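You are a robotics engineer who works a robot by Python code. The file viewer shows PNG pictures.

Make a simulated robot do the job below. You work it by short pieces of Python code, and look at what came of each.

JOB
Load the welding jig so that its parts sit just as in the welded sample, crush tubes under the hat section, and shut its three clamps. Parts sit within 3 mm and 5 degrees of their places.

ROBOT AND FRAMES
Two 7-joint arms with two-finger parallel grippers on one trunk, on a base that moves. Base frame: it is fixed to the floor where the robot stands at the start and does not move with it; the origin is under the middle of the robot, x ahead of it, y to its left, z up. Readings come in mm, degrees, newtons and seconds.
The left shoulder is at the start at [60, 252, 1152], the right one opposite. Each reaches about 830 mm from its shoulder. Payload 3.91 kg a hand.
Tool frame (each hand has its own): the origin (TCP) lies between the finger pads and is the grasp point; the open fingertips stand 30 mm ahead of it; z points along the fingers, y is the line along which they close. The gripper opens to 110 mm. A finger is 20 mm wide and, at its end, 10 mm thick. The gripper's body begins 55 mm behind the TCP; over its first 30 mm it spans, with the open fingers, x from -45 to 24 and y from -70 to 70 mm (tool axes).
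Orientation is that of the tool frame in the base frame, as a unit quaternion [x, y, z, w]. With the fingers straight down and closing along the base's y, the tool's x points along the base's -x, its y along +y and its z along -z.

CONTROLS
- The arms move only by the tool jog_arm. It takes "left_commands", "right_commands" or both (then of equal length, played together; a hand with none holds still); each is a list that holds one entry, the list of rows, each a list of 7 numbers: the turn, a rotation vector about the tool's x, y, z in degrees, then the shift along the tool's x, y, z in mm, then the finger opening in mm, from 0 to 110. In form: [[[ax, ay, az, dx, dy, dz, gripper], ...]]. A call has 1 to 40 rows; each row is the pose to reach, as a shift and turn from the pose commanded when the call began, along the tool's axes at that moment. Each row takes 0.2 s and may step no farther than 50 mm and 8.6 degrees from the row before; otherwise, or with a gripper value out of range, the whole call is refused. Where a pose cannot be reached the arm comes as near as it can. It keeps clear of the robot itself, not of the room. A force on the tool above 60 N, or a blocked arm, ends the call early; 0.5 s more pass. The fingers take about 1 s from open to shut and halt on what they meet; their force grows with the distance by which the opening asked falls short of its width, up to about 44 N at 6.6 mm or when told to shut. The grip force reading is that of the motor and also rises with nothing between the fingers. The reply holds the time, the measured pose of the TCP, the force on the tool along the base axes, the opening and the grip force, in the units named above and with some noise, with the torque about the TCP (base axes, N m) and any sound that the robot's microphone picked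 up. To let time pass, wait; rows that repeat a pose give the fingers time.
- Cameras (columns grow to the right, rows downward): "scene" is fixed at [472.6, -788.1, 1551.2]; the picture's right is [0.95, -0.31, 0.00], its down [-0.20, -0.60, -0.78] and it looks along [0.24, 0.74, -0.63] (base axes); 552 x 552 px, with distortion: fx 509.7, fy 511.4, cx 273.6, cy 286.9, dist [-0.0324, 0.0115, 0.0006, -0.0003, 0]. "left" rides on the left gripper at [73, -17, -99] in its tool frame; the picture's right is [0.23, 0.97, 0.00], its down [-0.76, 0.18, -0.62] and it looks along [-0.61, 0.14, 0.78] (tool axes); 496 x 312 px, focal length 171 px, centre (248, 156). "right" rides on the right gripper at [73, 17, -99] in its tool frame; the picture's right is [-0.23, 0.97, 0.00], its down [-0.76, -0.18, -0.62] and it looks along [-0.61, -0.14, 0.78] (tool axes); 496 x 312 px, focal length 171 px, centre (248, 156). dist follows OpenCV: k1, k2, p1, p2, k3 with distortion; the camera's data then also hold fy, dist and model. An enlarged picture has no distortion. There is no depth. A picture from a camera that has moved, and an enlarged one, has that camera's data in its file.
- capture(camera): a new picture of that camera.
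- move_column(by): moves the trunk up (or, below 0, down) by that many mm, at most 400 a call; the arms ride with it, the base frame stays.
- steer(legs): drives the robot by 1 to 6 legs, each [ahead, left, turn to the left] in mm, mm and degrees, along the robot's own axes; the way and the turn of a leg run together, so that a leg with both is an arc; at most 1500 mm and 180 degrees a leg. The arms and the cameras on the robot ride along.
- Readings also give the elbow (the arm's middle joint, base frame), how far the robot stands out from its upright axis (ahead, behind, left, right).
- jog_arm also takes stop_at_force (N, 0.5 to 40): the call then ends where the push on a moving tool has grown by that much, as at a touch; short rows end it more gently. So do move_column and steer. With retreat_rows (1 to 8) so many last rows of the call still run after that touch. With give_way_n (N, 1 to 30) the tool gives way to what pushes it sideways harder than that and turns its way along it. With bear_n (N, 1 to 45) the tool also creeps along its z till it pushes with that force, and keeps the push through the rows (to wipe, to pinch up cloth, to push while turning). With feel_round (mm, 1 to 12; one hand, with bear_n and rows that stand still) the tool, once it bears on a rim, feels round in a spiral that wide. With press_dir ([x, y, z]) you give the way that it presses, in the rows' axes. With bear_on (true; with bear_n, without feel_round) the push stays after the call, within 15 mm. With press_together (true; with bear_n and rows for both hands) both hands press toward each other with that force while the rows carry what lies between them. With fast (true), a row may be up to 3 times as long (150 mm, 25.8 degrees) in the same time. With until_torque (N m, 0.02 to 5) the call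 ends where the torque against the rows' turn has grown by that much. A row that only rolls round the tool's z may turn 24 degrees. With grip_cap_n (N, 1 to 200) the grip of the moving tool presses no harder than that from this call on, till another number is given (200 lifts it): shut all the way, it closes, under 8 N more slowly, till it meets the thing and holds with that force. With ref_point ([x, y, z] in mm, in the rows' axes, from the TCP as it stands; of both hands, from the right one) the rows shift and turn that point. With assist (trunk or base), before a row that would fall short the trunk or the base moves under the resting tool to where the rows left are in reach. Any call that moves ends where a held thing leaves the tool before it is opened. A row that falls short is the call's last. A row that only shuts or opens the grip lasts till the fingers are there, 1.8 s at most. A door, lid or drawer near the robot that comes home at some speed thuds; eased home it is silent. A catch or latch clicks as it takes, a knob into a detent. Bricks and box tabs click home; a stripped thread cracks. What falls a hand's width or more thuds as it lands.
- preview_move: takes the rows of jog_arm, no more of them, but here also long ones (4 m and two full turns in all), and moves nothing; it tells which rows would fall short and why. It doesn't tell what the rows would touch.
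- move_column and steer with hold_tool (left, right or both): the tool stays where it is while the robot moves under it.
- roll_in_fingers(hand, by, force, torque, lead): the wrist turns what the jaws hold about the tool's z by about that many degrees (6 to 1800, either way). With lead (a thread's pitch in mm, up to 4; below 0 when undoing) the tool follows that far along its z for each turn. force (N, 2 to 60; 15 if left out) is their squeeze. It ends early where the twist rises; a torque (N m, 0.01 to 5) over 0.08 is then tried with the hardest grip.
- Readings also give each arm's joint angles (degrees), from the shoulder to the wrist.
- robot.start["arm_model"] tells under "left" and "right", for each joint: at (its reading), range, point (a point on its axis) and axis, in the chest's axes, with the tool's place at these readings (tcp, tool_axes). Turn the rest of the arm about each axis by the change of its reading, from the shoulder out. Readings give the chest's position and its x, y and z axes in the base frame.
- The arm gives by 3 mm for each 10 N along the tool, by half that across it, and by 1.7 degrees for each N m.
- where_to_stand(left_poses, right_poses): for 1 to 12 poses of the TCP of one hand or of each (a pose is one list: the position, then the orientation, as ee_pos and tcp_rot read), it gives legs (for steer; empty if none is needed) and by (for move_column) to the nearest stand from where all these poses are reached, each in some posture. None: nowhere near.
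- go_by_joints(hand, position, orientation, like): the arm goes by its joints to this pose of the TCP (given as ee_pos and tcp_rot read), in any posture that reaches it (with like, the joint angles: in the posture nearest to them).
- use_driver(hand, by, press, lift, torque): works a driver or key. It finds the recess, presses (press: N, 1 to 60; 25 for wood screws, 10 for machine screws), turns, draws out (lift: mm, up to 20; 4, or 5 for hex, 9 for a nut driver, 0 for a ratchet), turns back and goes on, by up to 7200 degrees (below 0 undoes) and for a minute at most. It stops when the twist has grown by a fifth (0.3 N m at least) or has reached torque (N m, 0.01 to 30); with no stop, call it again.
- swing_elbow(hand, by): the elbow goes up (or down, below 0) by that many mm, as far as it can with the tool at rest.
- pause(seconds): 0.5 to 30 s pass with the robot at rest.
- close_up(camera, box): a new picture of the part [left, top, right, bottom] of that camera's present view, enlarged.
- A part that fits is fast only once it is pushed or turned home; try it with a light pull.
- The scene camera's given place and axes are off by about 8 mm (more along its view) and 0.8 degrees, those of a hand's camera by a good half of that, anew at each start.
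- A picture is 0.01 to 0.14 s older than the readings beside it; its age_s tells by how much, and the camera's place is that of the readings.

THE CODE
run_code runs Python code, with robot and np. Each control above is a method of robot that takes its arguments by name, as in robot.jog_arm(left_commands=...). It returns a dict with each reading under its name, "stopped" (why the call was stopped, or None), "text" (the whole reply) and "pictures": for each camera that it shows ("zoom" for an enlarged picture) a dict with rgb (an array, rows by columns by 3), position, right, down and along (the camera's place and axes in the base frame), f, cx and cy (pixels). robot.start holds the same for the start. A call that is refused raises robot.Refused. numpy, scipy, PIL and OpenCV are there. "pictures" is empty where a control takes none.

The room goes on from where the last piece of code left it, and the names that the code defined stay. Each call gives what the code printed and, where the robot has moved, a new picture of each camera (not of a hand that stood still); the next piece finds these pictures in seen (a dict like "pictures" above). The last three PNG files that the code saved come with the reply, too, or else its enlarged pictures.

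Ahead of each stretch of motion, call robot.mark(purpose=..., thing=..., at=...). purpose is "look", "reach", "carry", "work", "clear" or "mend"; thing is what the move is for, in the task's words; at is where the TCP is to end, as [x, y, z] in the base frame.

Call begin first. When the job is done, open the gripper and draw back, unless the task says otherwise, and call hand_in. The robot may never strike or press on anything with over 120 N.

Request:
begin()

```text
The code runs in /workdir/runs/start0.
time_s: 0.0
left_ee_pos: [428.9, 59.9, 1173.1]
left_tcp_rot: [0.0, 1.0, 0.0, -0.001]
left_contact_force: [-0.5, 0.5, 0.0]
left_ft_torque: [0.0, 0.0, 0.0]
left_opening: 110.1
left_finger_force: 0.1
left_joint angles: [129.5, 19.6, -70.1, 97.9, -72.1, 111.8, -95.9]
left_elbow: [371.5, 336.8, 1240.5]
right_ee_pos: [365.3, -231.1, 1106.0]
right_tcp_rot: [0.0, 1.0, 0.0, 0.0]
right_contact_force: [0.7, -0.4, 0.9]
right_ft_torque: [0.02, 0.0, -0.04]
right_opening: 109.9
right_finger_force: 0.0
right_joint angles: [112.4, 51.2, -57.0, 127.4, 108.4, -115.2, 79.8]
right_elbow: [289.8, -494.3, 1159.6]
trunk travel left (down, up): [-414.0, 100.0]
robot x, y, heading: [-5.6, 0.1, 0.1]
stands out: [477.0, 285.0, 406.0, 571.0]
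chest position: [42.2, -0.3, 1160.2]
chest axes: [[0.9039, 0.0, -0.4278], [0.0, 1.0, 0.0], [0.4278, 0.0, 0.9039]]
at 0 s; pictures: scene, right, left
```

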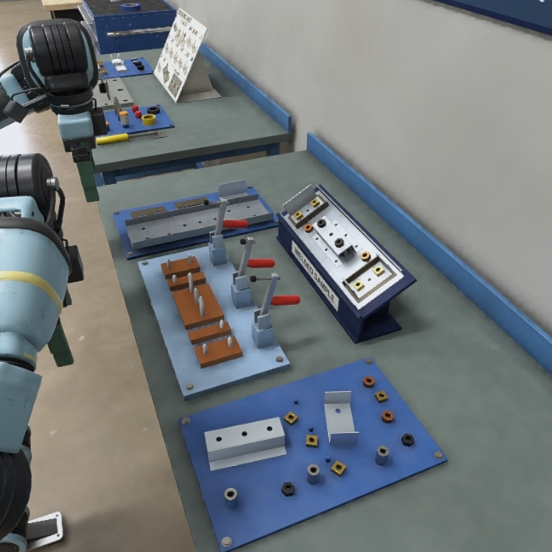

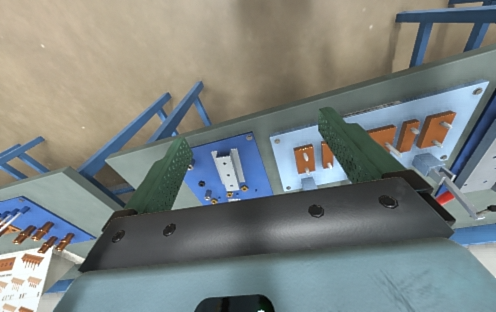

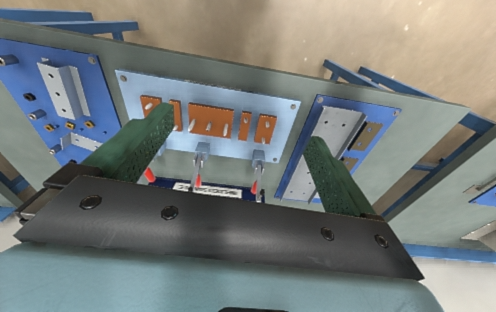

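```python
import numpy as np, cv2
from PIL import Image
print(robot.start.keys())
for k,v in robot.start['pictures'].items():
    print(k,{a:b for a,b in v.items() if a!='rgb'})
print(robot.start['arm_model'])
Z={}
def zoom(name,cam,box):
    r=robot.close_up(camera=cam,box=box)
    p=r['pictures']['zoom']; Z[name]=p
    Image.fromarray(p['rgb']).save(name+'.png'); 
    return p
p=zoom('sample','scene',[265,175,425,335]); print({a:b for a,b in p.items() if a!='rgb'}, p['rgb'].shape)
zoom('jig','scene',[130,195,320,405]);
zoom('trayR','scene',[175,340,455,552]);
```

```text
dict_keys(['stopped', 'text', 'time_s', 'left_ee_pos', 'left_tcp_rot', 'left_contact_force', 'left_ft_torque', 'left_opening', 'left_finger_force', 'left_joint angles', 'left_elbow', 'right_ee_pos', 'right_tcp_rot', 'right_contact_force', 'right_ft_torque', 'right_opening', 'right_finger_force', 'right_joint angles', 'right_elbow', 'trunk travel left (down, up)', 'robot x, y, heading', 'stands out', 'chest position', 'chest axes', 'pictures', 'arm_model'])
scene {'position': array([ 472.6, -788.1, 1551.2]), 'right': array([ 0.9498, -0.3129,  0.    ]), 'down': array([-0.1965, -0.5962, -0.7784]), 'along': array([ 0.2436,  0.7393, -0.6278]), 'f': 509.7, 'cx': 273.6, 'cy': 286.9, 'fy': 511.4, 'dist': array([-0.0324,  0.0115,  0.0006, -0.0003,  0.    ]), 'model': 'radial', 'age_s': 0.097}
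right {'position': array([ 291.5, -214.9, 1205.5]), 'right': array([ 0.2273,  0.9738, -0.0017]), 'down': array([ 0.762 , -0.1768,  0.6229]), 'along': array([ 0.6063, -0.1429, -0.7823]), 'f': 171.0, 'cx': 248.0, 'cy': 156.0, 'age_s': 0.098}
left {'position': array([ 355.7,   42.8, 1273.6]), 'right': array([-2.279e-01,  9.737e-01, -4.000e-04]), 'down': array([0.7615, 0.1785, 0.623 ]), 'along': array([ 0.6067,  0.1417, -0.7821]), 'f': 171.0, 'cx': 248.0, 'cy': 156.0, 'age_s': 0.082}
{'left': {'at': [129.53, 19.65, -70.14, 97.91, -72.14, 111.78, -95.88], 'range': [[-66.0, 170.0], [-23.0, 147.0], [-147.0, 147.0], [2.0, 144.0], [-164.0, 164.0], [-115.0, 115.0], [-172.0, 172.0]], 'point': [[20.0, 182.0, 0.0], [20.0, 252.0, 0.0], [92.5, 285.6, 59.8], [262.6, 337.3, 213.4], [277.2, 252.9, 270.1], [262.0, 59.9, 348.7], [285.6, 59.9, 299.0]], 'axis': [[0.0, -1.0, 0.0], [-0.6365, 0.0, 0.7713], [-0.7264, -0.3363, -0.5994], [0.6867, -0.3199, -0.6528], [0.0725, 0.9236, -0.3764], [0.899, 0.1029, 0.4256], [-0.4279, 0.0002, 0.9038]], 'slides': [False, False, False, False, False, False, False], 'tcp': [343.3, 59.9, 177.0], 'tool_axes': [[-0.9038, -0.0004, -0.4279], [-0.0002, 1.0, -0.0003], [0.4279, -0.0002, -0.9038]]}, 'right': {'at': [112.44, 51.21, -56.98, 127.4, 108.4, -115.17, 79.82], 'range': [[-66.0, 170.0], [-23.0, 147.0], [-147.0, 147.0], [2.0, 144.0], [-164.0, 164.0], [-115.0, 115.0], [-172.0, 172.0]], 'point': [[20.0, -182.0, 0.0], [20.0, -252.0, 0.0], [77.8, -329.8, 23.9], [224.6, -495.7, 102.2], [241.9, -417.1, 166.1], [234.2, -231.0, 260.8], [257.7, -231.0, 211.1]], 'axis': [[0.0, -1.0, 0.0], [0.3818, 0.0, -0.9243], [0.579, -0.7795, 0.2391], [-0.7127, -0.3413, 0.6128], [-0.037, 0.8907, 0.4531], [0.8897, -0.1771, 0.4209], [0.4277, 0.0001, -0.9039]], 'slides': [False, False, False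, False, False, False, False], 'tcp': [315.5, -231.0, 89.0], 'tool_axes': [[-0.9039, 0.0005, -0.4277], [0.0004, 1.0, 0.0003], [0.4277, 0.0001, -0.9039]]}}
{'position': array([ 472.6, -788.1, 1551.2]), 'right': array([ 0.9498, -0.3129,  0.    ]), 'down': array([-0.1965, -0.5962, -0.7784]), 'along': array([ 0.2436,  0.7393, -0.6278]), 'f': 1750.0, 'cx': 29.5, 'cy': 385.9, 'age_s': 0.097} (552, 552, 3)
at 0 s; pictures: sample.png, jig.png, trayR.png
```

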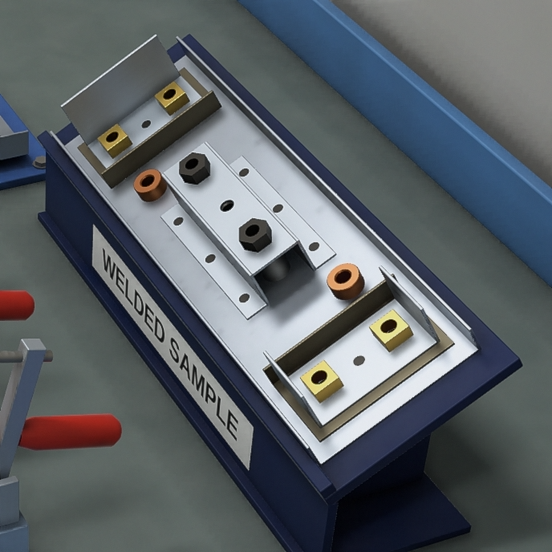

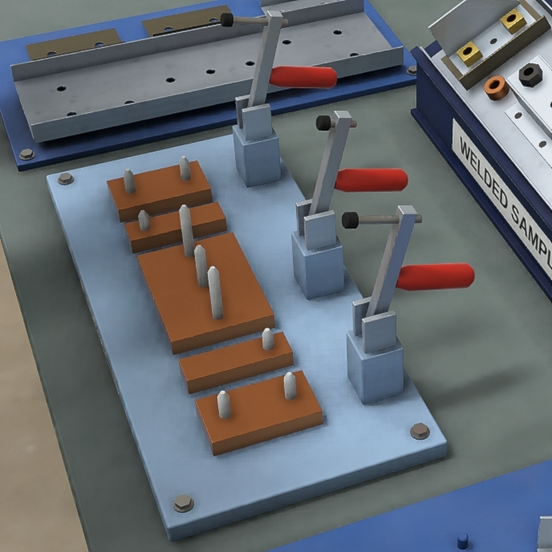

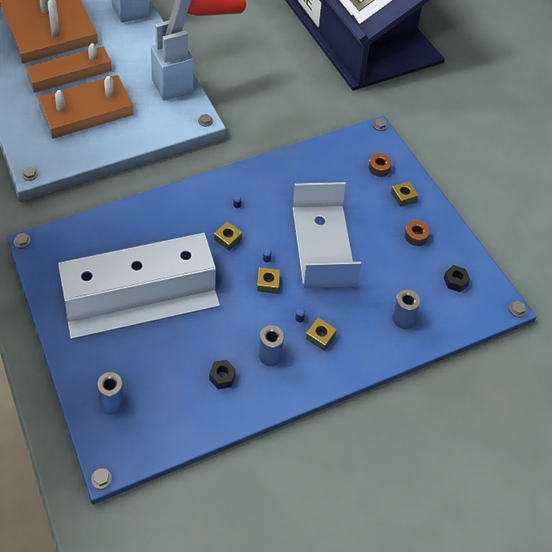

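```python
zoom('trayL','scene',[105,135,285,315]);
zoom('s1','scene',[275,178,355,258]);
zoom('s2','scene',[325,232,415,322]);
```

```text
at 0 s; pictures: trayL.png, s1.png, s2.png
```

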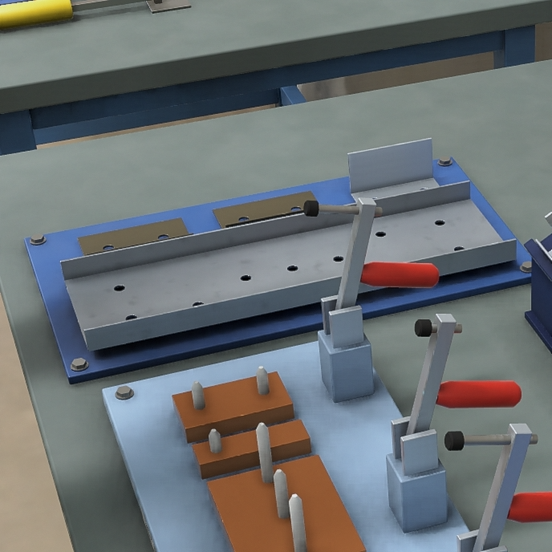

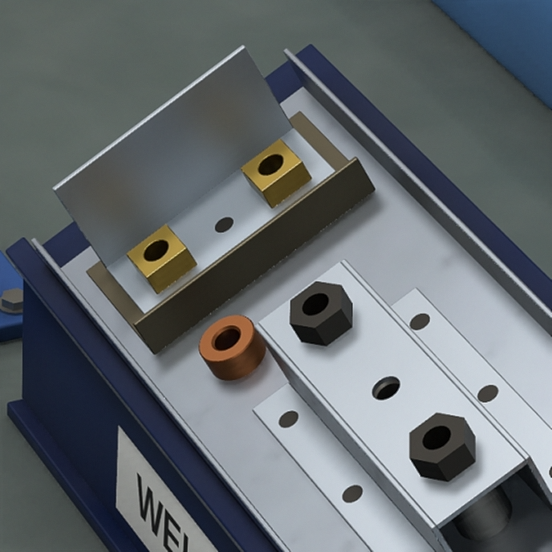

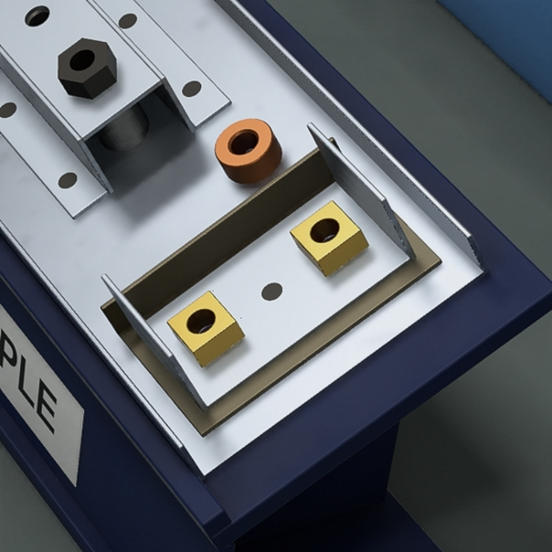

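```python
zoom('L_jig','left',[105,55,315,205]);
zoom('L_trayL','left',[265,80,415,215]);
zoom('L_trayR','left',[0,30,140,180]);
```

```text
at 0 s; pictures: L_jig.png, L_trayL.png, L_trayR.png
```

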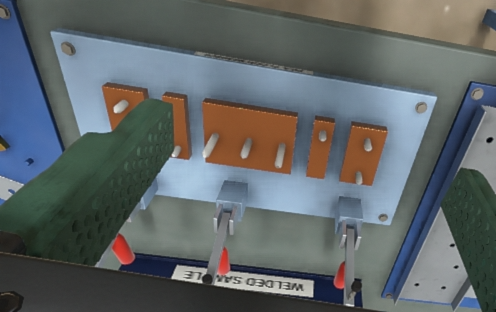

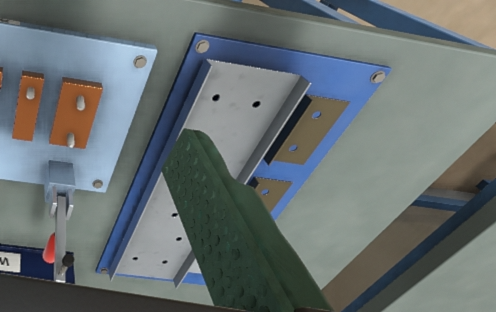

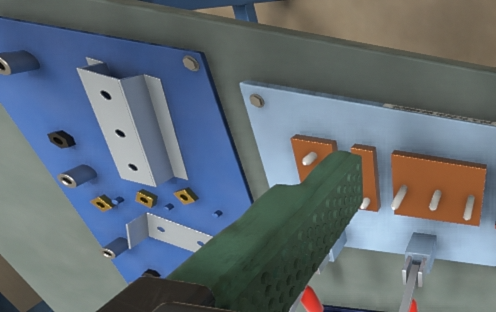

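```python
zoom('tl1','scene',[110,185,200,275]);
zoom('tl2','scene',[190,165,280,255]);
zoom('cl','scene',[225,260,315,350]);
```

```text
at 0 s; pictures: tl1.png, tl2.png, cl.png
```

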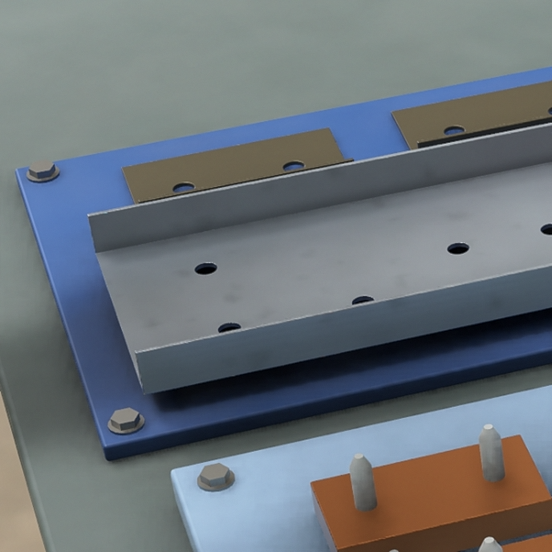

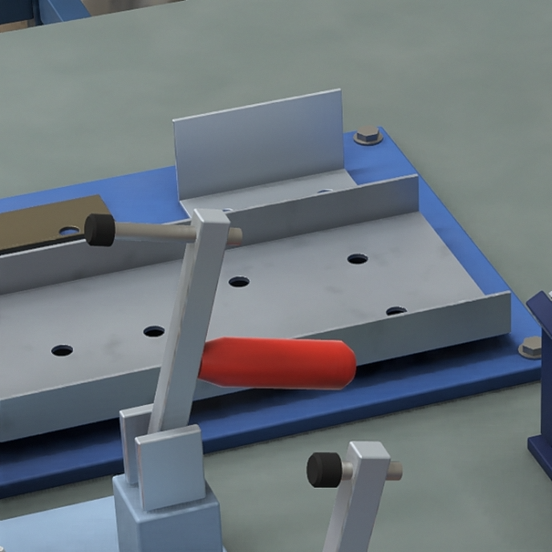

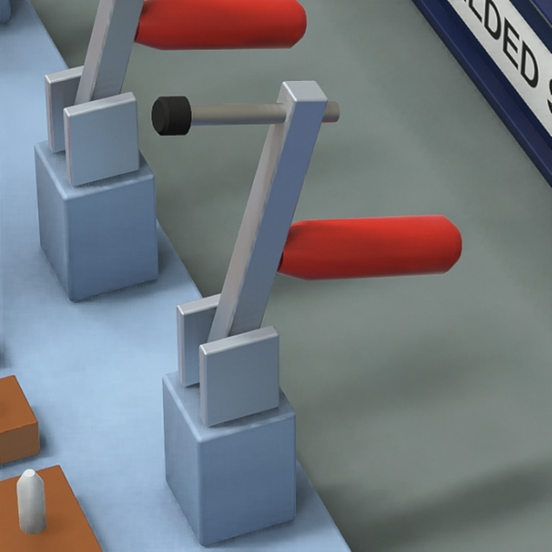

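```python
import time, pickle
from scipy.spatial.transform import Rotation as Rot
V={}
last=robot.start
def mosaic(name,cam,S=4,box=None,state=None):
    W,H=(552,552) if cam=='scene' else (496,312)
    if cam=='scene': f0,cx0,cy0=510.,273.6,286.9
    else: f0,cx0,cy0=171.,248.,156.
    if box is None: box=[0,0,W,H]
    tw,th=W/S,H/S
    ov=0.9 if cam=='scene' else 0.98
    nx=max(1,int(np.ceil(((box[2]-box[0])-tw)/(tw*ov)-1e-6))+1); ny=max(1,int(np.ceil(((box[3]-box[1])-th)/(th*ov)-1e-6))+1)
    if cam!='scene':
        nx=int(np.ceil((box[2]-box[0])/tw-1e-6)); ny=int(np.ceil((box[3]-box[1])/th-1e-6))
    out=np.zeros((H*S,W*S,3),np.uint8)
    F,CX,CY=f0*S,cx0*S,cy0*S
    for y0 in np.linspace(box[1],max(box[1],box[3]-th),ny):
        for x0 in np.linspace(box[0],max(box[0],box[2]-tw),nx):
            x0=min(x0,W-tw); y1=min(y0,H-th)
            r=robot.close_up(camera=cam,box=[float(x0),float(y1),float(x0+tw),float(y1+th)])
            p=r['pictures']['zoom']
            s=F/p['f']
            M=np.array([[s,0,CX-s*p['cx']],[0,s,CY-s*p['cy']]])
            w=cv2.warpAffine(p['rgb'],M,(W*S,H*S),flags=cv2.INTER_CUBIC,borderMode=cv2.BORDER_REPLICATE)
            m=cv2.warpAffine(np.ones(p['rgb'].shape[:2],np.uint8),M,(W*S,H*S),flags=cv2.INTER_NEAREST)
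            out[m>0]=w[m>0]
    v=dict(cam=cam,rgb=out,f=F,cx=CX,cy=CY,S=S,pos=np.array(p['position']),R=np.array([p['right'],p['down'],p['along']]).T)
    V[name]=v
    Image.fromarray(out).save('/workdir/runs/start0/m_'+name+'.jpg',quality=95)
    return v,r
t=time.time()
v,r=mosaic('L0','left',4); print(time.time()-t, r.keys(), r['text'], {a:b for a,b in r['pictures']['zoom'].items() if a!='rgb'})
v,r=mosaic('R0','right',4)
v,r=mosaic('S0','scene',6,[90,150,470,552]); print(time.time()-t)
```

```text
7.8788604736328125 dict_keys(['stopped', 'text', '4.00 times; it has an f, cx and cy of its own', 'pictures']) 4.00 times; it has an f, cx and cy of its own {'position': array([ 355.7,   42.8, 1273.6]), 'right': array([-2.279e-01,  9.737e-01, -4.000e-04]), 'down': array([0.7615, 0.1785, 0.623 ]), 'along': array([ 0.6067,  0.1417, -0.7821]), 'f': 684.1, 'cx': -496.0, 'cy': -312.0, 'age_s': 0.082}
55.43517279624939
at 0 s; pictures: 068_zoom.png, 069_zoom.png, 070_zoom.png
```

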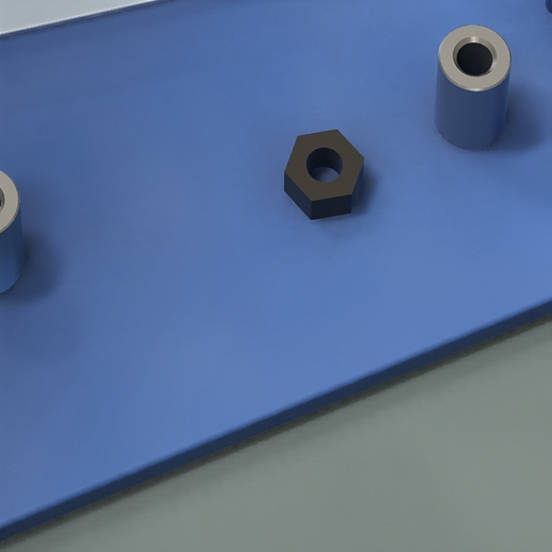

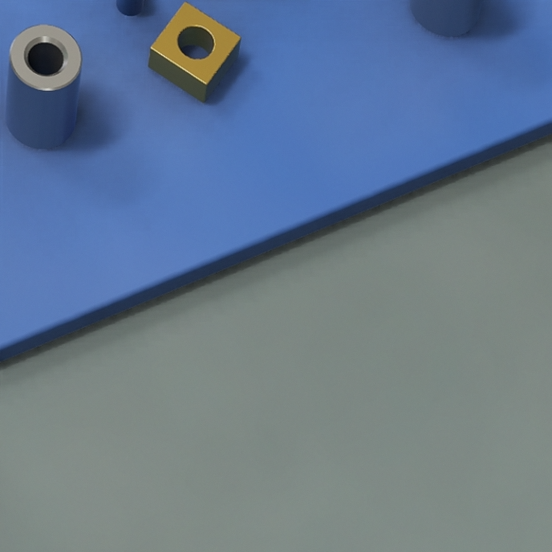

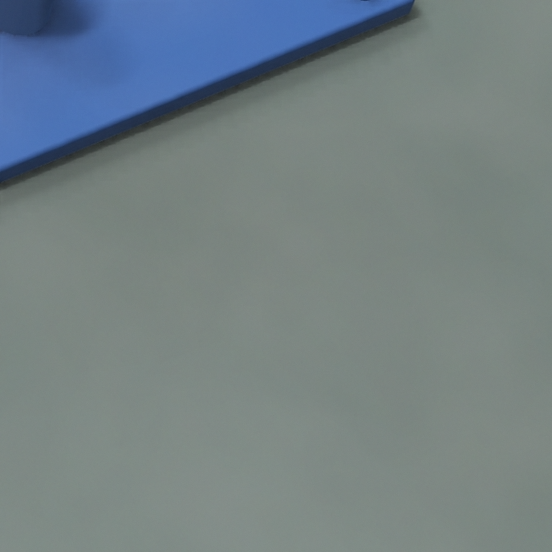

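```python
def show(name,box=None,sc=1.0,fn=None,step=None,pts=None,lines=None):
    v=V[name]; im=v['rgb']
    if box is None: box=[0,0,im.shape[1],im.shape[0]]
    box=[int(max(0,box[0])),int(max(0,box[1])),int(min(im.shape[1],box[2])),int(min(im.shape[0],box[3]))]
    c=im[box[1]:box[3],box[0]:box[2]]
    c=cv2.resize(c,None,fx=sc,fy=sc,interpolation=cv2.INTER_CUBIC if sc>1 else cv2.INTER_AREA).copy()
    if step is None: step=[s for s in (10,20,50,100,200,500) if s*sc>=70][0]
    for x in range(int(np.ceil(box[0]/step))*step,box[2],step):
        X=int((x-box[0])*sc); cv2.line(c,(X,0),(X,8),(255,255,0),1); cv2.putText(c,str(x),(X+2,18),0,0.4,(255,255,0),1)
    for y in range(int(np.ceil(box[1]/step))*step,box[3],step):
        Y=int((y-box[1])*sc); cv2.line(c,(0,Y),(8,Y),(255,255,0),1); cv2.putText(c,str(y),(10,Y+4),0,0.4,(255,255,0),1)
    def q(p): return (int(round(((p[0]-box[0])*sc-0.5)*16)),int(round(((p[1]-box[1])*sc-0.5)*16)))
    if pts is not None:
        for p in pts: cv2.circle(c,q(p),24,(255,0,255),-1,cv2.LINE_AA,4)
    if lines is not None:
        for l in lines:
            for a,b in zip(l[:-1],l[1:]): cv2.line(c,q(a),q(b),(0,255,0),1,cv2.LINE_AA,4)
    Image.fromarray(c).save(fn or name+'_v.png')
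show('L0',[0,100,1700,900],0.85)
show('R0',[700,300,1984,900],1.1)
show('S0',[600,1000,2760,3312],0.5)
```

```text
at 0 s; pictures: L0_v.png, R0_v.png, S0_v.png
```

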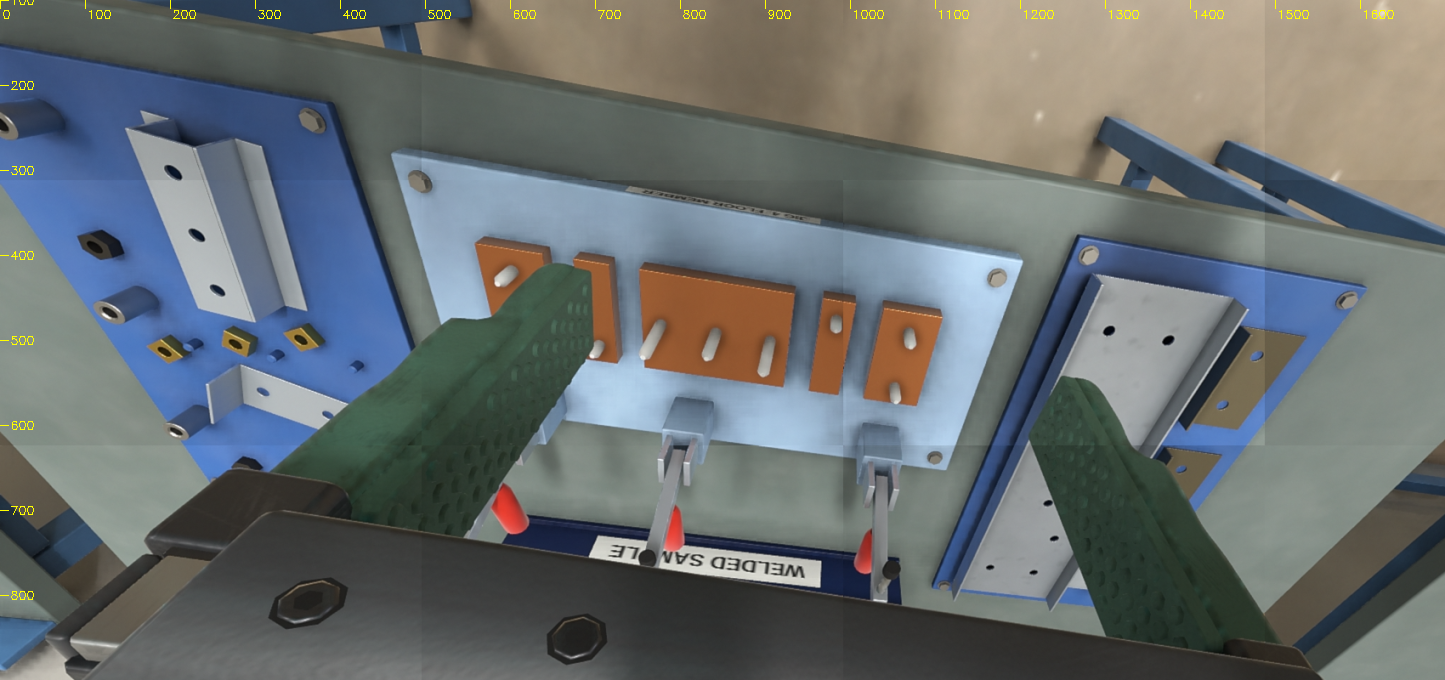

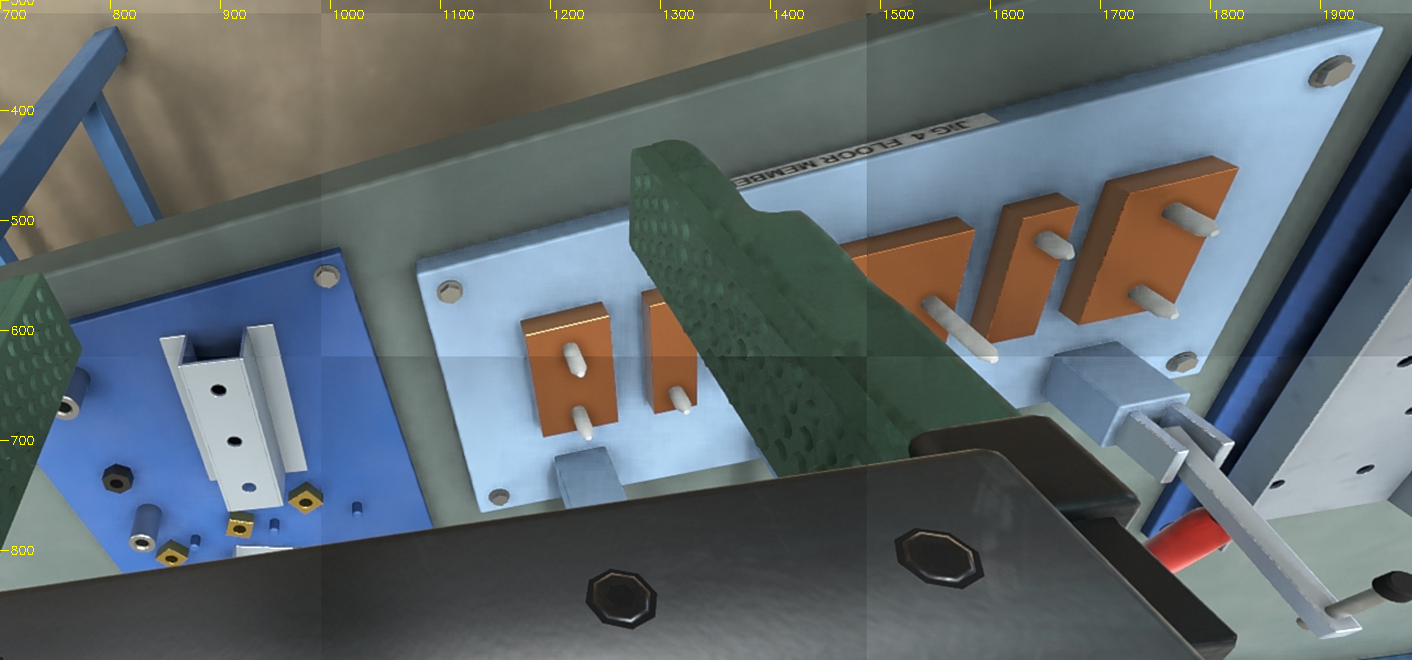

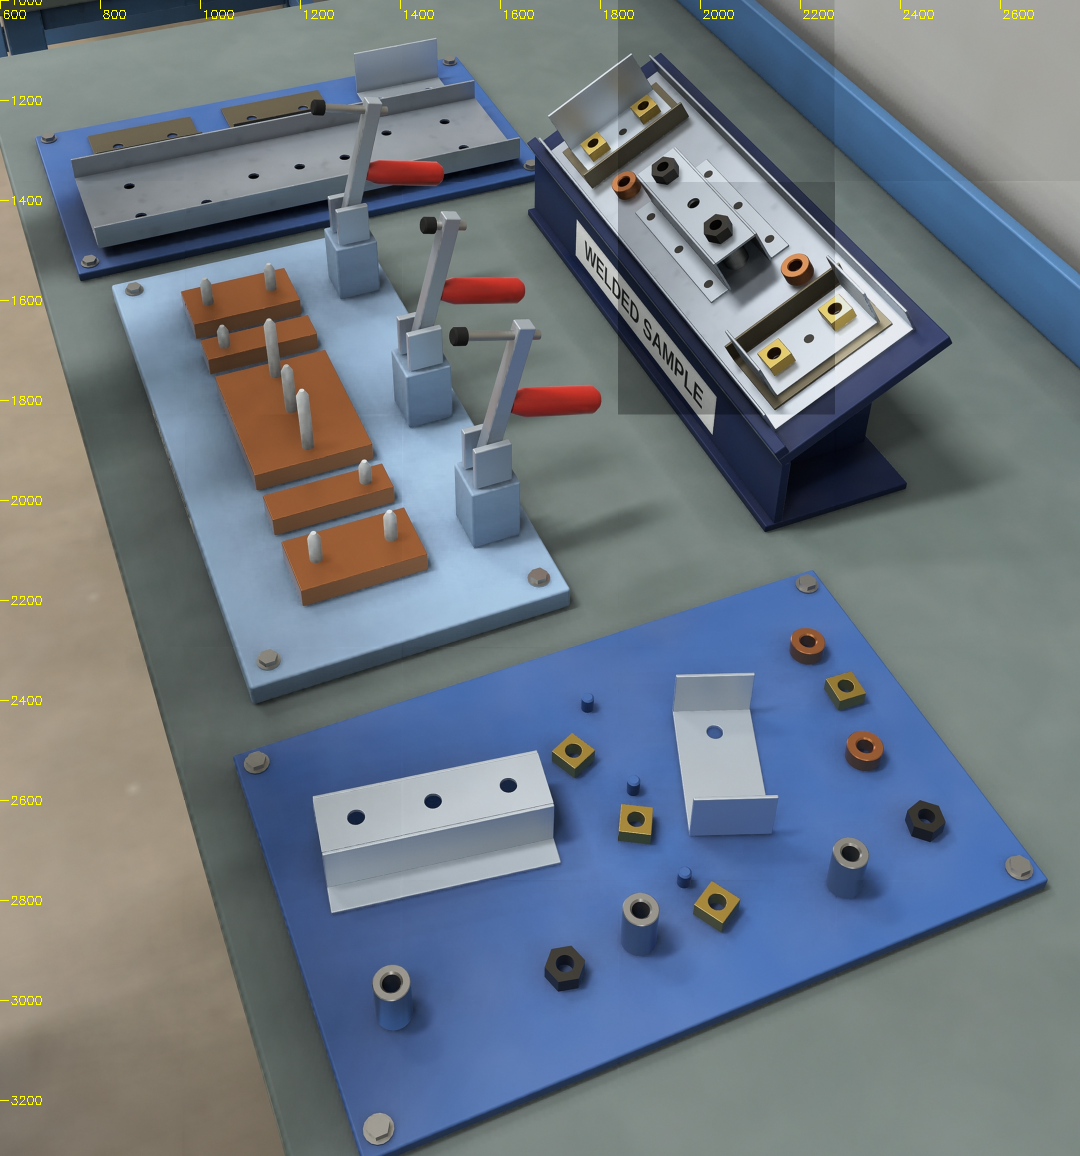

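```python
OBS={}  # OBS[view][feat]=(u,v)
def S_(x,y): return [600+2*x,1000+2*y]
def L_(x,y): return [x/.85,100+y/.85]
def R_(x,y): return [700+x/1.1,300+y/1.1]
OBS['S0']=dict(Jnl=S_(134,288),Jnr=S_(268,658),Jfr=S_(539,576),TRnl=S_(256,761),TLnr=S_(90,260),TLnl=S_(48,137),
 P1=S_(206,280),P2=S_(269,265),P3=S_(222,327),P4=S_(269,320),P5=S_(287,367),P6=S_(302,391),P7=S_(364,462),P8=S_(313,534),P9=S_(389,512),
 H1=S_(356,817),H2=S_(433,801),H3=S_(508,785),C1=S_(129,186),C9=S_(444,122),C7=S_(386,133),T2=S_(640,910),T1=S_(391,983),X1=S_(565,964),Q1=S_(573,751),Q2=S_(636,820),Q3=S_(717,902),T3=S_(850,854))
OBS['L0']=dict(Jnl=L_(997,278),Jnr=L_(419,182),Jfl=L_(935,458),TRnl=L_(310,121),TLnr=L_(1090,256),TLnl=L_(1348,301),
 P1=L_(910,345),P2=L_(895,401),P3=L_(836,329),P4=L_(764,373),P5=L_(707,358),P6=L_(644,357),P7=L_(592,356),P8=L_(498,284),
 H1=L_(173,172),H2=L_(197,235),H3=L_(218,290),C1=L_(1168,340),C2=L_(1109,331),C9=L_(1033,572),C7=L_(1054,538),T2=L_(109,311),X1=L_(95,246),Q1=L_(301,339),Q2=L_(235,343),Q3=L_(164,349),T3=L_(178,430))
OBS['R0']=dict(Jnl=R_(1336,71),Jnr=R_(450,292),Jfr=R_(499,498),Jfl=R_(1185,363),TRnl=R_(327,277),
 P1=R_(1218,232),P2=R_(1177,314),P3=R_(1070,254),P4=R_(996,358),P7=R_(688,410),P8=R_(581,374),P9=R_(588,437),
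 H1=R_(218,390),H2=R_(234,441),H3=R_(249,487),T2=R_(143,543),T1=R_(66,408),X1=R_(117,481),Q1=R_(306,502),Q2=R_(240,529),Q3=R_(172,558))
def montage(view,feats=None,r=20,sc=4,fn=None,cols=7,obs=None):
    o=obs or OBS[view]; im=V[view]['rgb']; feats=feats or list(o)
    n=2*r*sc; rows=(len(feats)+cols-1)//cols
    out=np.zeros((rows*(n+2),min(cols,len(feats))*(n+2),3),np.uint8)
    for i,k in enumerate(feats):
        u,v=o[k]
        M=np.array([[sc,0,n/2-0.5-sc*(u-0.5)],[0,sc,n/2-0.5-sc*(v-0.5)]])
        c=cv2.warpAffine(im,M,(n,n),flags=cv2.INTER_CUBIC)
        h=n//2
        c[h-1:h+1,h-1:h+1]=(255,0,255)
        for d in range(5*sc,h,5*sc):
            for a,b in((h+d,h),(h-d,h),(h,h+d),(h,h-d)): c[b-1:b+1,a-1:a+1]=(0,255,0)
        cv2.putText(c,k,(2,12),0,0.45,(255,255,0),1)
        out[(i//cols)*(n+2):(i//cols)*(n+2)+n,(i%cols)*(n+2):(i%cols)*(n+2)+n]=c
    Image.fromarray(out).save(fn or 'mon_'+view+'.png')
montage('S0',r=25,sc=4);montage('L0',r=20,sc=5);montage('R0',r=20,sc=5)
```

```text
at 0 s; pictures: mon_S0.png, mon_L0.png, mon_R0.png
```

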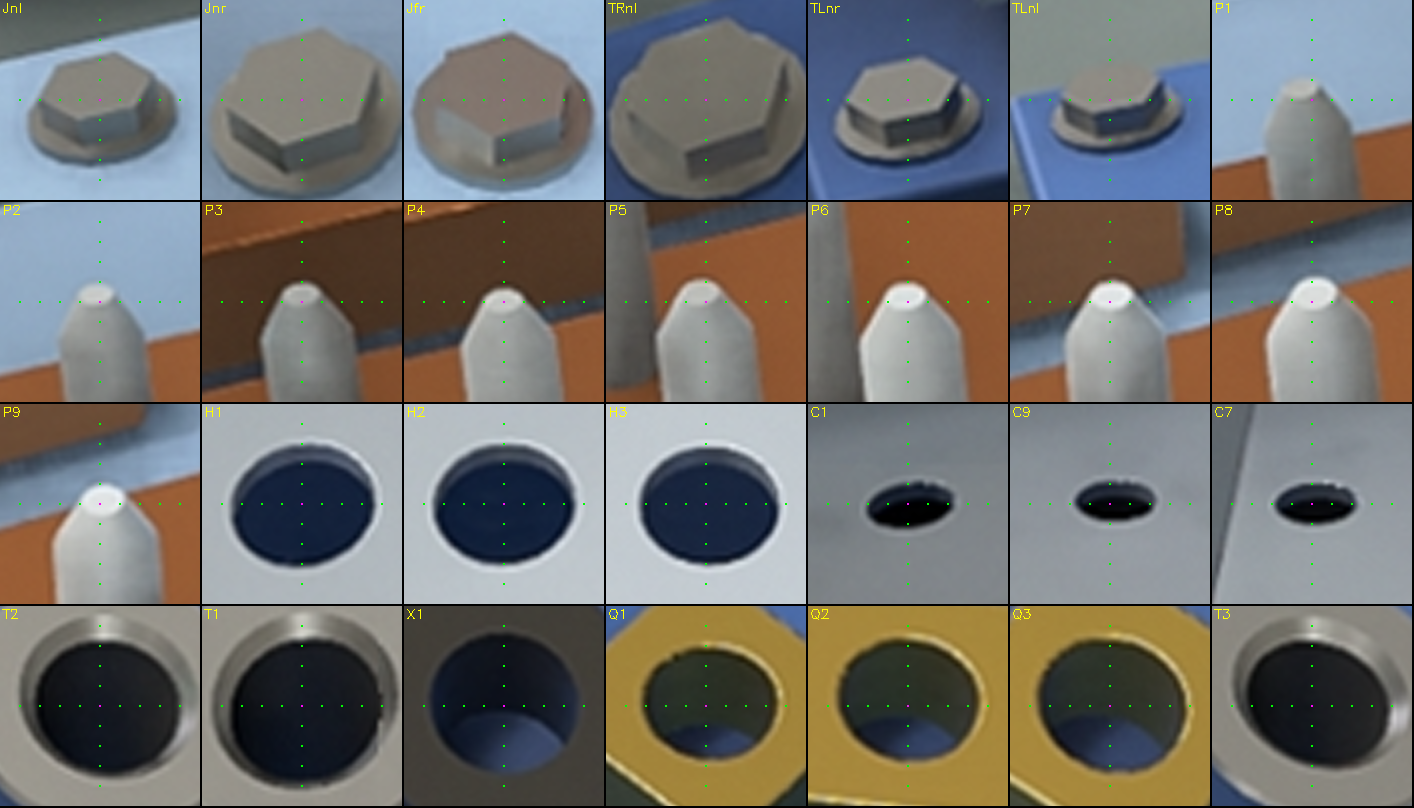

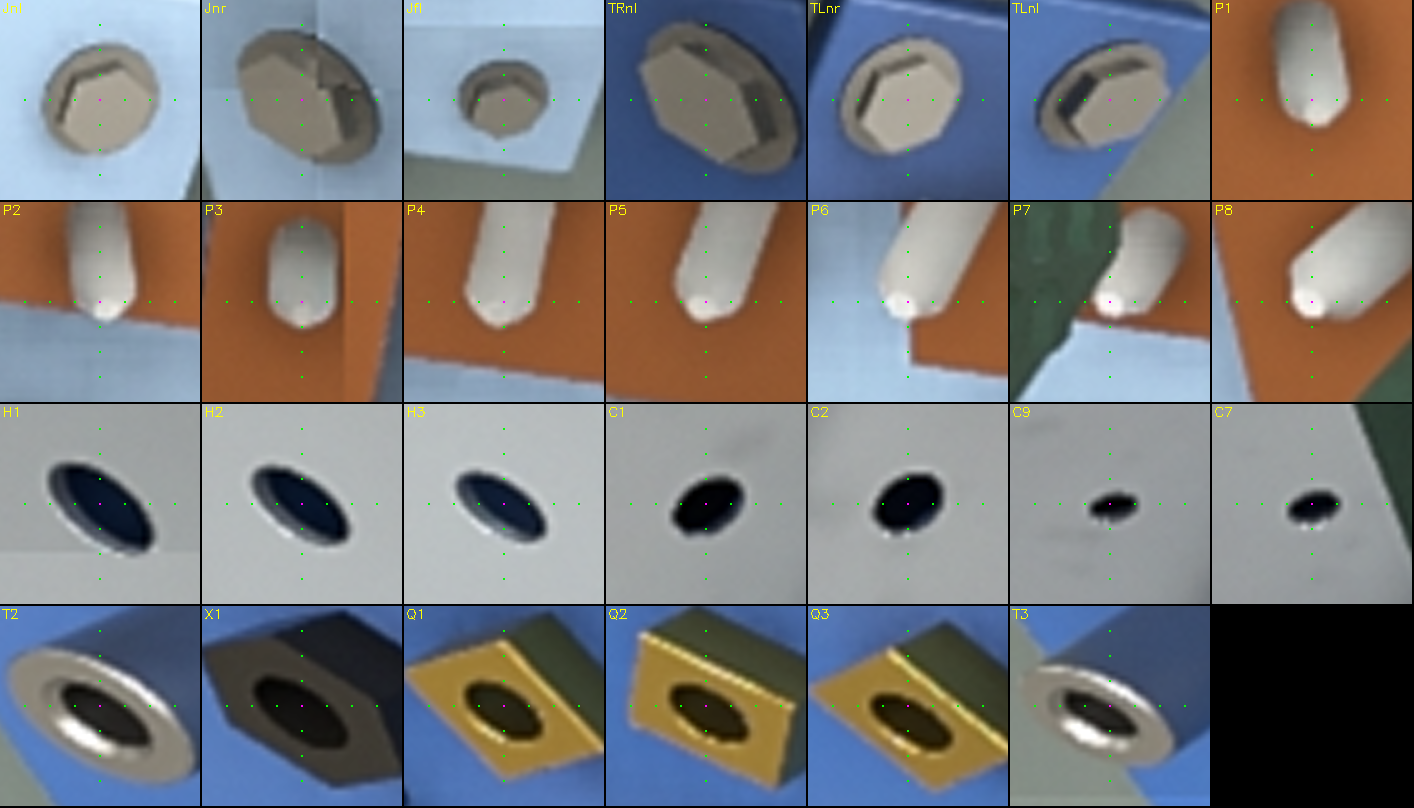

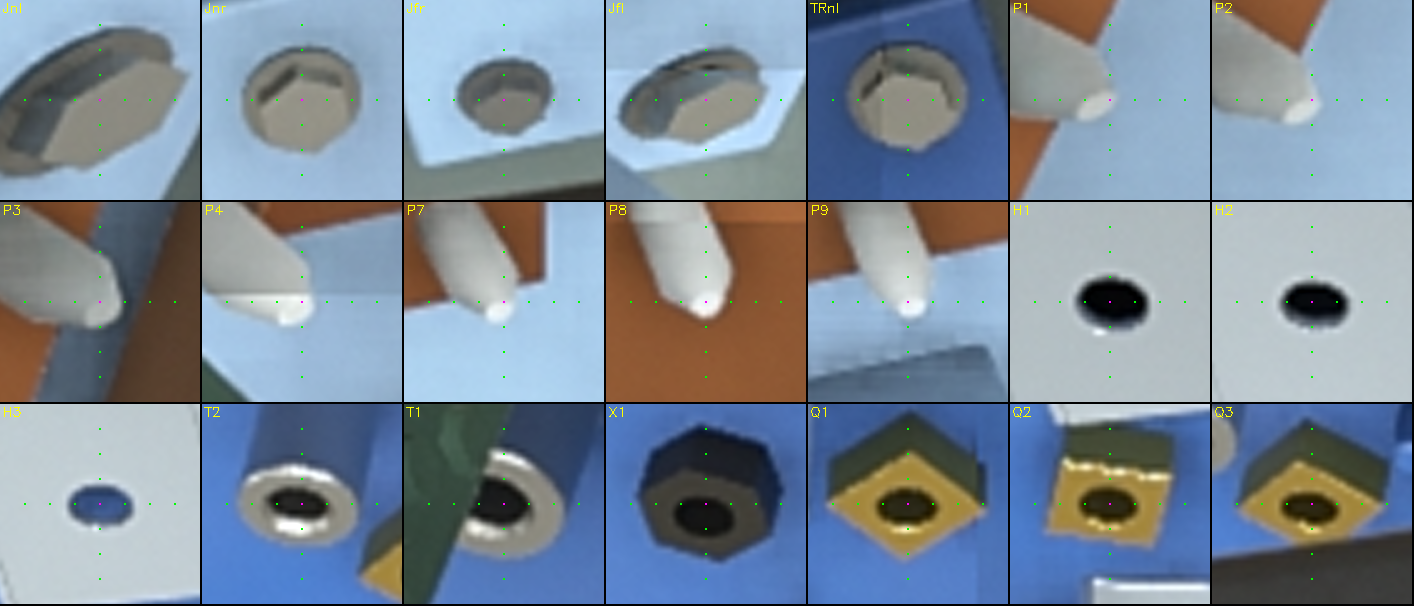

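```python
def adj(view,sc,d,n=200,obs=None):
    o=obs if obs is not None else OBS[view]
    for k,p in d.items():
        if p is None: o.pop(k,None); continue
        X,Y=p
        o[k]=[o[k][0]+((X%(n+2))-n/2)/sc,o[k][1]+((Y%(n+2))-n/2)/sc]
adj('S0',4,dict(Jnl=(98,85),Jnr=(304,85),Jfr=(503,84),TRnl=(706,85),TLnr=(903,88),TLnl=(1113,87),P1=(1301,89),P2=(96,294),P3=(301,294),P4=(504,300),P5=(702,293),P6=(906,296),P7=(1112,295),P8=(1314,293),P9=(103,500),H1=(304,505),H2=(505,504),H3=(710,505),C1=(910,505),C9=(1115,500),C7=(1316,503),T2=(105,698),T1=(305,703),X1=(504,703),Q1=(711,701),Q2=(909,701),Q3=(1113,703),T3=(1319,695)))
adj('L0',5,dict(Jnl=(106,110),Jnr=(290,105),Jfl=(506,112),TRnl=(694,105),TLnr=(912,107),TLnl=(1123,106),P1=(1317,114),P2=(105,310),P3=(302,314),P4=(499,313),P5=(700,308),P6=(900,304),P7=(1110,304),P8=(1309,303),H1=(101,509),H2=(300,507),H3=(501,508),C1=(708,506),C2=(908,503),C9=(1114,507),C7=(1314,508),T2=(102,718),X1=(300,712),Q1=(503,712),Q2=(709,715),Q3=(910,724),T3=(1098,717)))
adj('R0',5,dict(Jnl=(115,113),Jnr=(304,116),Jfr=(507,111),Jfl=(717,112),TRnl=(909,113),P1=(1096,105),P2=(1301,109),P3=(102,313),P4=(295,310),P7=(499,310),P8=(707,305),P9=(910,307),H1=(1112,303),H2=(1315,304),H3=(100,507),T2=(298,508),T1=None,X1=(704,517),Q1=(907,508),Q2=(1108,507),Q3=(1309,510)))
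from scipy.optimize import least_squares
CAL={c:np.zeros(6) for c in('scene','left','right')}   # offsets in camera frame: t(mm), r(deg)
DV={}
def campose(view,cal=None,dv=None):
    v=V[view]; c=(cal or CAL)[v['cam']]+(dv if dv is not None else DV).get(view,np.zeros(6))
    u,_,w=np.linalg.svd(v['R']); R=u@w
    return v['pos']+R@c[:3], R@Rot.from_rotvec(np.radians(c[3:6])).as_matrix()
def proj(view,P,cal=None,dv=None):
    v=V[view]; p,R=campose(view,cal,dv); q=(np.asarray(P,float)-p)@R
    return np.stack([v['cx']+v['f']*q[...,0]/q[...,2],v['cy']+v['f']*q[...,1]/q[...,2]],-1)
def ray(view,uv):
    v=V[view]; p,R=campose(view); d=R@np.array([(uv[0]-v['cx'])/v['f'],(uv[1]-v['cy'])/v['f'],1]); return p,d/np.linalg.norm(d)
def onz(view,uv,z):
    p,d=ray(view,uv); return p+d*(z-p[2])/d[2]
def tri(obs):
    A=np.zeros((3,3));b=np.zeros(3)
    for view,uv in obs:
        p,d=ray(view,uv); M=np.eye(3)-np.outer(d,d); A+=M;b+=M@p
    return np.linalg.solve(A,b)
PT={}
np.set_printoptions(precision=1,suppress=True,linewidth=160)
def bundle(extra=None,verbose=True,sv=(0.3,0.06)):
    feats=sorted({k for o in OBS.values() for k in o if sum(k in q for q in OBS.values())>=2})
    hv=[w for w in OBS if V[w]['cam']!='scene']
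    x0=np.concatenate([CAL[c] for c in CAL]+[DV.get(w,np.zeros(6)) for w in hv]+[tri([(w,OBS[w][k]) for w in OBS if k in OBS[w]]) for k in feats])
    idx={k:i for i,k in enumerate(feats)}
    pre={w:([idx[k] for k in OBS[w] if k in idx],np.array([OBS[w][k] for k in OBS[w] if k in idx])) for w in OBS}
    def unpack(x):
        cal={c:x[6*i:6*i+6] for i,c in enumerate(CAL)}; dv={w:x[18+6*i:24+6*i] for i,w in enumerate(hv)}
        return cal,dv,x[18+6*len(hv):].reshape(-1,3)
    def res(x):
        cal,dv,P=unpack(x); r=[]
        for w in OBS:
            if len(pre[w][0]): r.append(((proj(w,P[pre[w][0]],cal,dv)-pre[w][1])/0.6).ravel())
        r.append(cal['scene']/[6,6,10,.6,.6,.6])
        for c in('left','right'): r.append(cal[c]/[3,3,4,.35,.35,.35])
        for w in hv: r.append(dv[w]/([sv[0]]*3+[sv[1]]*3))
        if extra: r.append(np.array(extra({k:P[i] for k,i in idx.items()},cal,dv)))
        return np.concatenate(r)
    s=least_squares(res,x0,loss='soft_l1',f_scale=2)
    cal,dv,P=unpack(s.x); CAL.update(cal); DV.update(dv); PT.update({k:P[i] for k,i in idx.items()})
    cov=np.linalg.inv(s.jac.T@s.jac); sd=np.sqrt(np.diag(cov)); sdc,_,sdP=unpack(sd)
    if verbose:
        print('cost',s.cost,'n',len(s.fun)-len(x0))
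        for c in CAL: print(c,np.round(CAL[c],2).tolist(),'sd',np.round(sdc[c],2).tolist())
        for w in hv: print(w,np.round(DV[w],2).tolist())
        for k in feats: print(k,PT[k],'sd',sdP[idx[k]],{w:np.round(proj(w,PT[k])-OBS[w][k],1).tolist() for w in OBS if k in OBS[w] and np.abs(proj(w,PT[k])-OBS[w][k]).max()>1.0})
def level(P,cal,dv):
    r=[]
    for g in (['Jnl','Jnr','Jfr','Jfl'],['TRnl','TLnr','TLnl'],['P1','P2','P8','P9'],['H1','H2','H3'],['Q1','Q2','Q3'],['P3','P7'],['P4','P6']):
        z=np.array([P[k][2] for k in g if k in P]); r+=list((z-z.mean())/0.2)
    return r
bundle(level)
```

```text
cost 8.092256295306559 n 83
scene [-0.18, -8.24, -3.86, -0.2, 0.24, 0.12] sd [4.19, 3.26, 6.81, 0.11, 0.19, 0.17]
left [0.07, -1.56, 3.28, -0.23, -0.2, -0.32] sd [2.57, 2.3, 2.88, 0.15, 0.17, 0.19]
right [-0.82, 0.55, -0.91, 0.28, 0.04, 0.16] sd [2.34, 2.21, 2.79, 0.15, 0.17, 0.18]
L0 [0.0, -0.02, 0.02, -0.01, -0.01, -0.01]
R0 [-0.01, 0.01, -0.01, 0.01, 0.0, 0.0]
C1 [506.9 326.6 878.8] sd [3.6 5.  4.5] {}
C7 [728.9 342.7 878.6] sd [5.  5.2 4.5] {}
C9 [782.  345.4 878.6] sd [5.4 5.2 4.5] {}
H1 [ 538.8 -331.   897.1] sd [3.1 3.1 4.3] {}
H2 [ 578.  -334.1  897. ] sd [3.3 3.1 4.3] {}
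H3 [ 617.3 -337.2  897.1] sd [3.6 3.2 4.3] {}
Jfl [659.2 195.1 879.9] sd [4.3 3.9 4.4] {}
Jfr [ 685.1 -188.6  879.8] sd [4.1 2.7 4.4] {}
Jnl [492.1 183.8 879.9] sd [3.2 3.7 4.4] {}
Jnr [ 518.2 -199.7  879.8] sd [3.  2.4 4.4] {}
P1 [541.  132.6 911. ] sd [3.4 3.3 4.2] {}
P2 [588.1 135.8 911. ] sd [3.7 3.4 4.2] {}
P3 [543.7  79.6 906.1] sd [3.3 3.  4.2] {}
P4 [571.3  36.2 936.5] sd [3.4 2.8 4. ] {}
P5 [574.1  -3.4 926.8] sd [3.4 2.6 4.1] {}
P6 [576.6 -42.7 936.6] sd [3.4 2.5 4. ] {}
P7 [604.3 -86.2 906. ] sd [3.5 2.4 4.2] {}
P8 [ 559.7 -142.5  911. ] sd [3.2 2.3 4.2] {}
P9 [ 606.9 -139.5  911. ] sd [3.5 2.4 4.2] {}
Q1 [ 662.1 -313.1  876.2] sd [3.9 3.2 4.5] {}
Q2 [ 678.1 -363.8  876.2] sd [4.  3.5 4.5] {}
Q3 [ 698.5 -420.4  876.3] sd [4.2 3.9 4.5] {}
T2 [ 656.1 -422.1  894.4] sd [3.9 3.9 4.3] {}
T3 [ 766.3 -426.4  894.2] sd [4.7 4.1 4.4] {}
TLnl [450.9 441.9 872.2] sd [3.7 6.1 4.5] {}
TLnr [464.5 242.4 872.2] sd [3.3 4.2 4.5] {}
TRnl [ 498.6 -261.4  872.2] sd [2.9 2.6 4.5] {}
X1 [ 616.  -427.4  876.4] sd [3.6 3.8 4.5] {}
at 0 s; pictures: none, as the robot has not moved
```

```python
show('S0',[660,1050,1700,1580],1.4,'a.png')
show('L0',[1080,360,1640,840],2.4,'b.png')
show('S0',[900,1170,1840,2240],1.1,'c.png')
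```

```text
at 0 s; pictures: a.png, b.png, c.png
```

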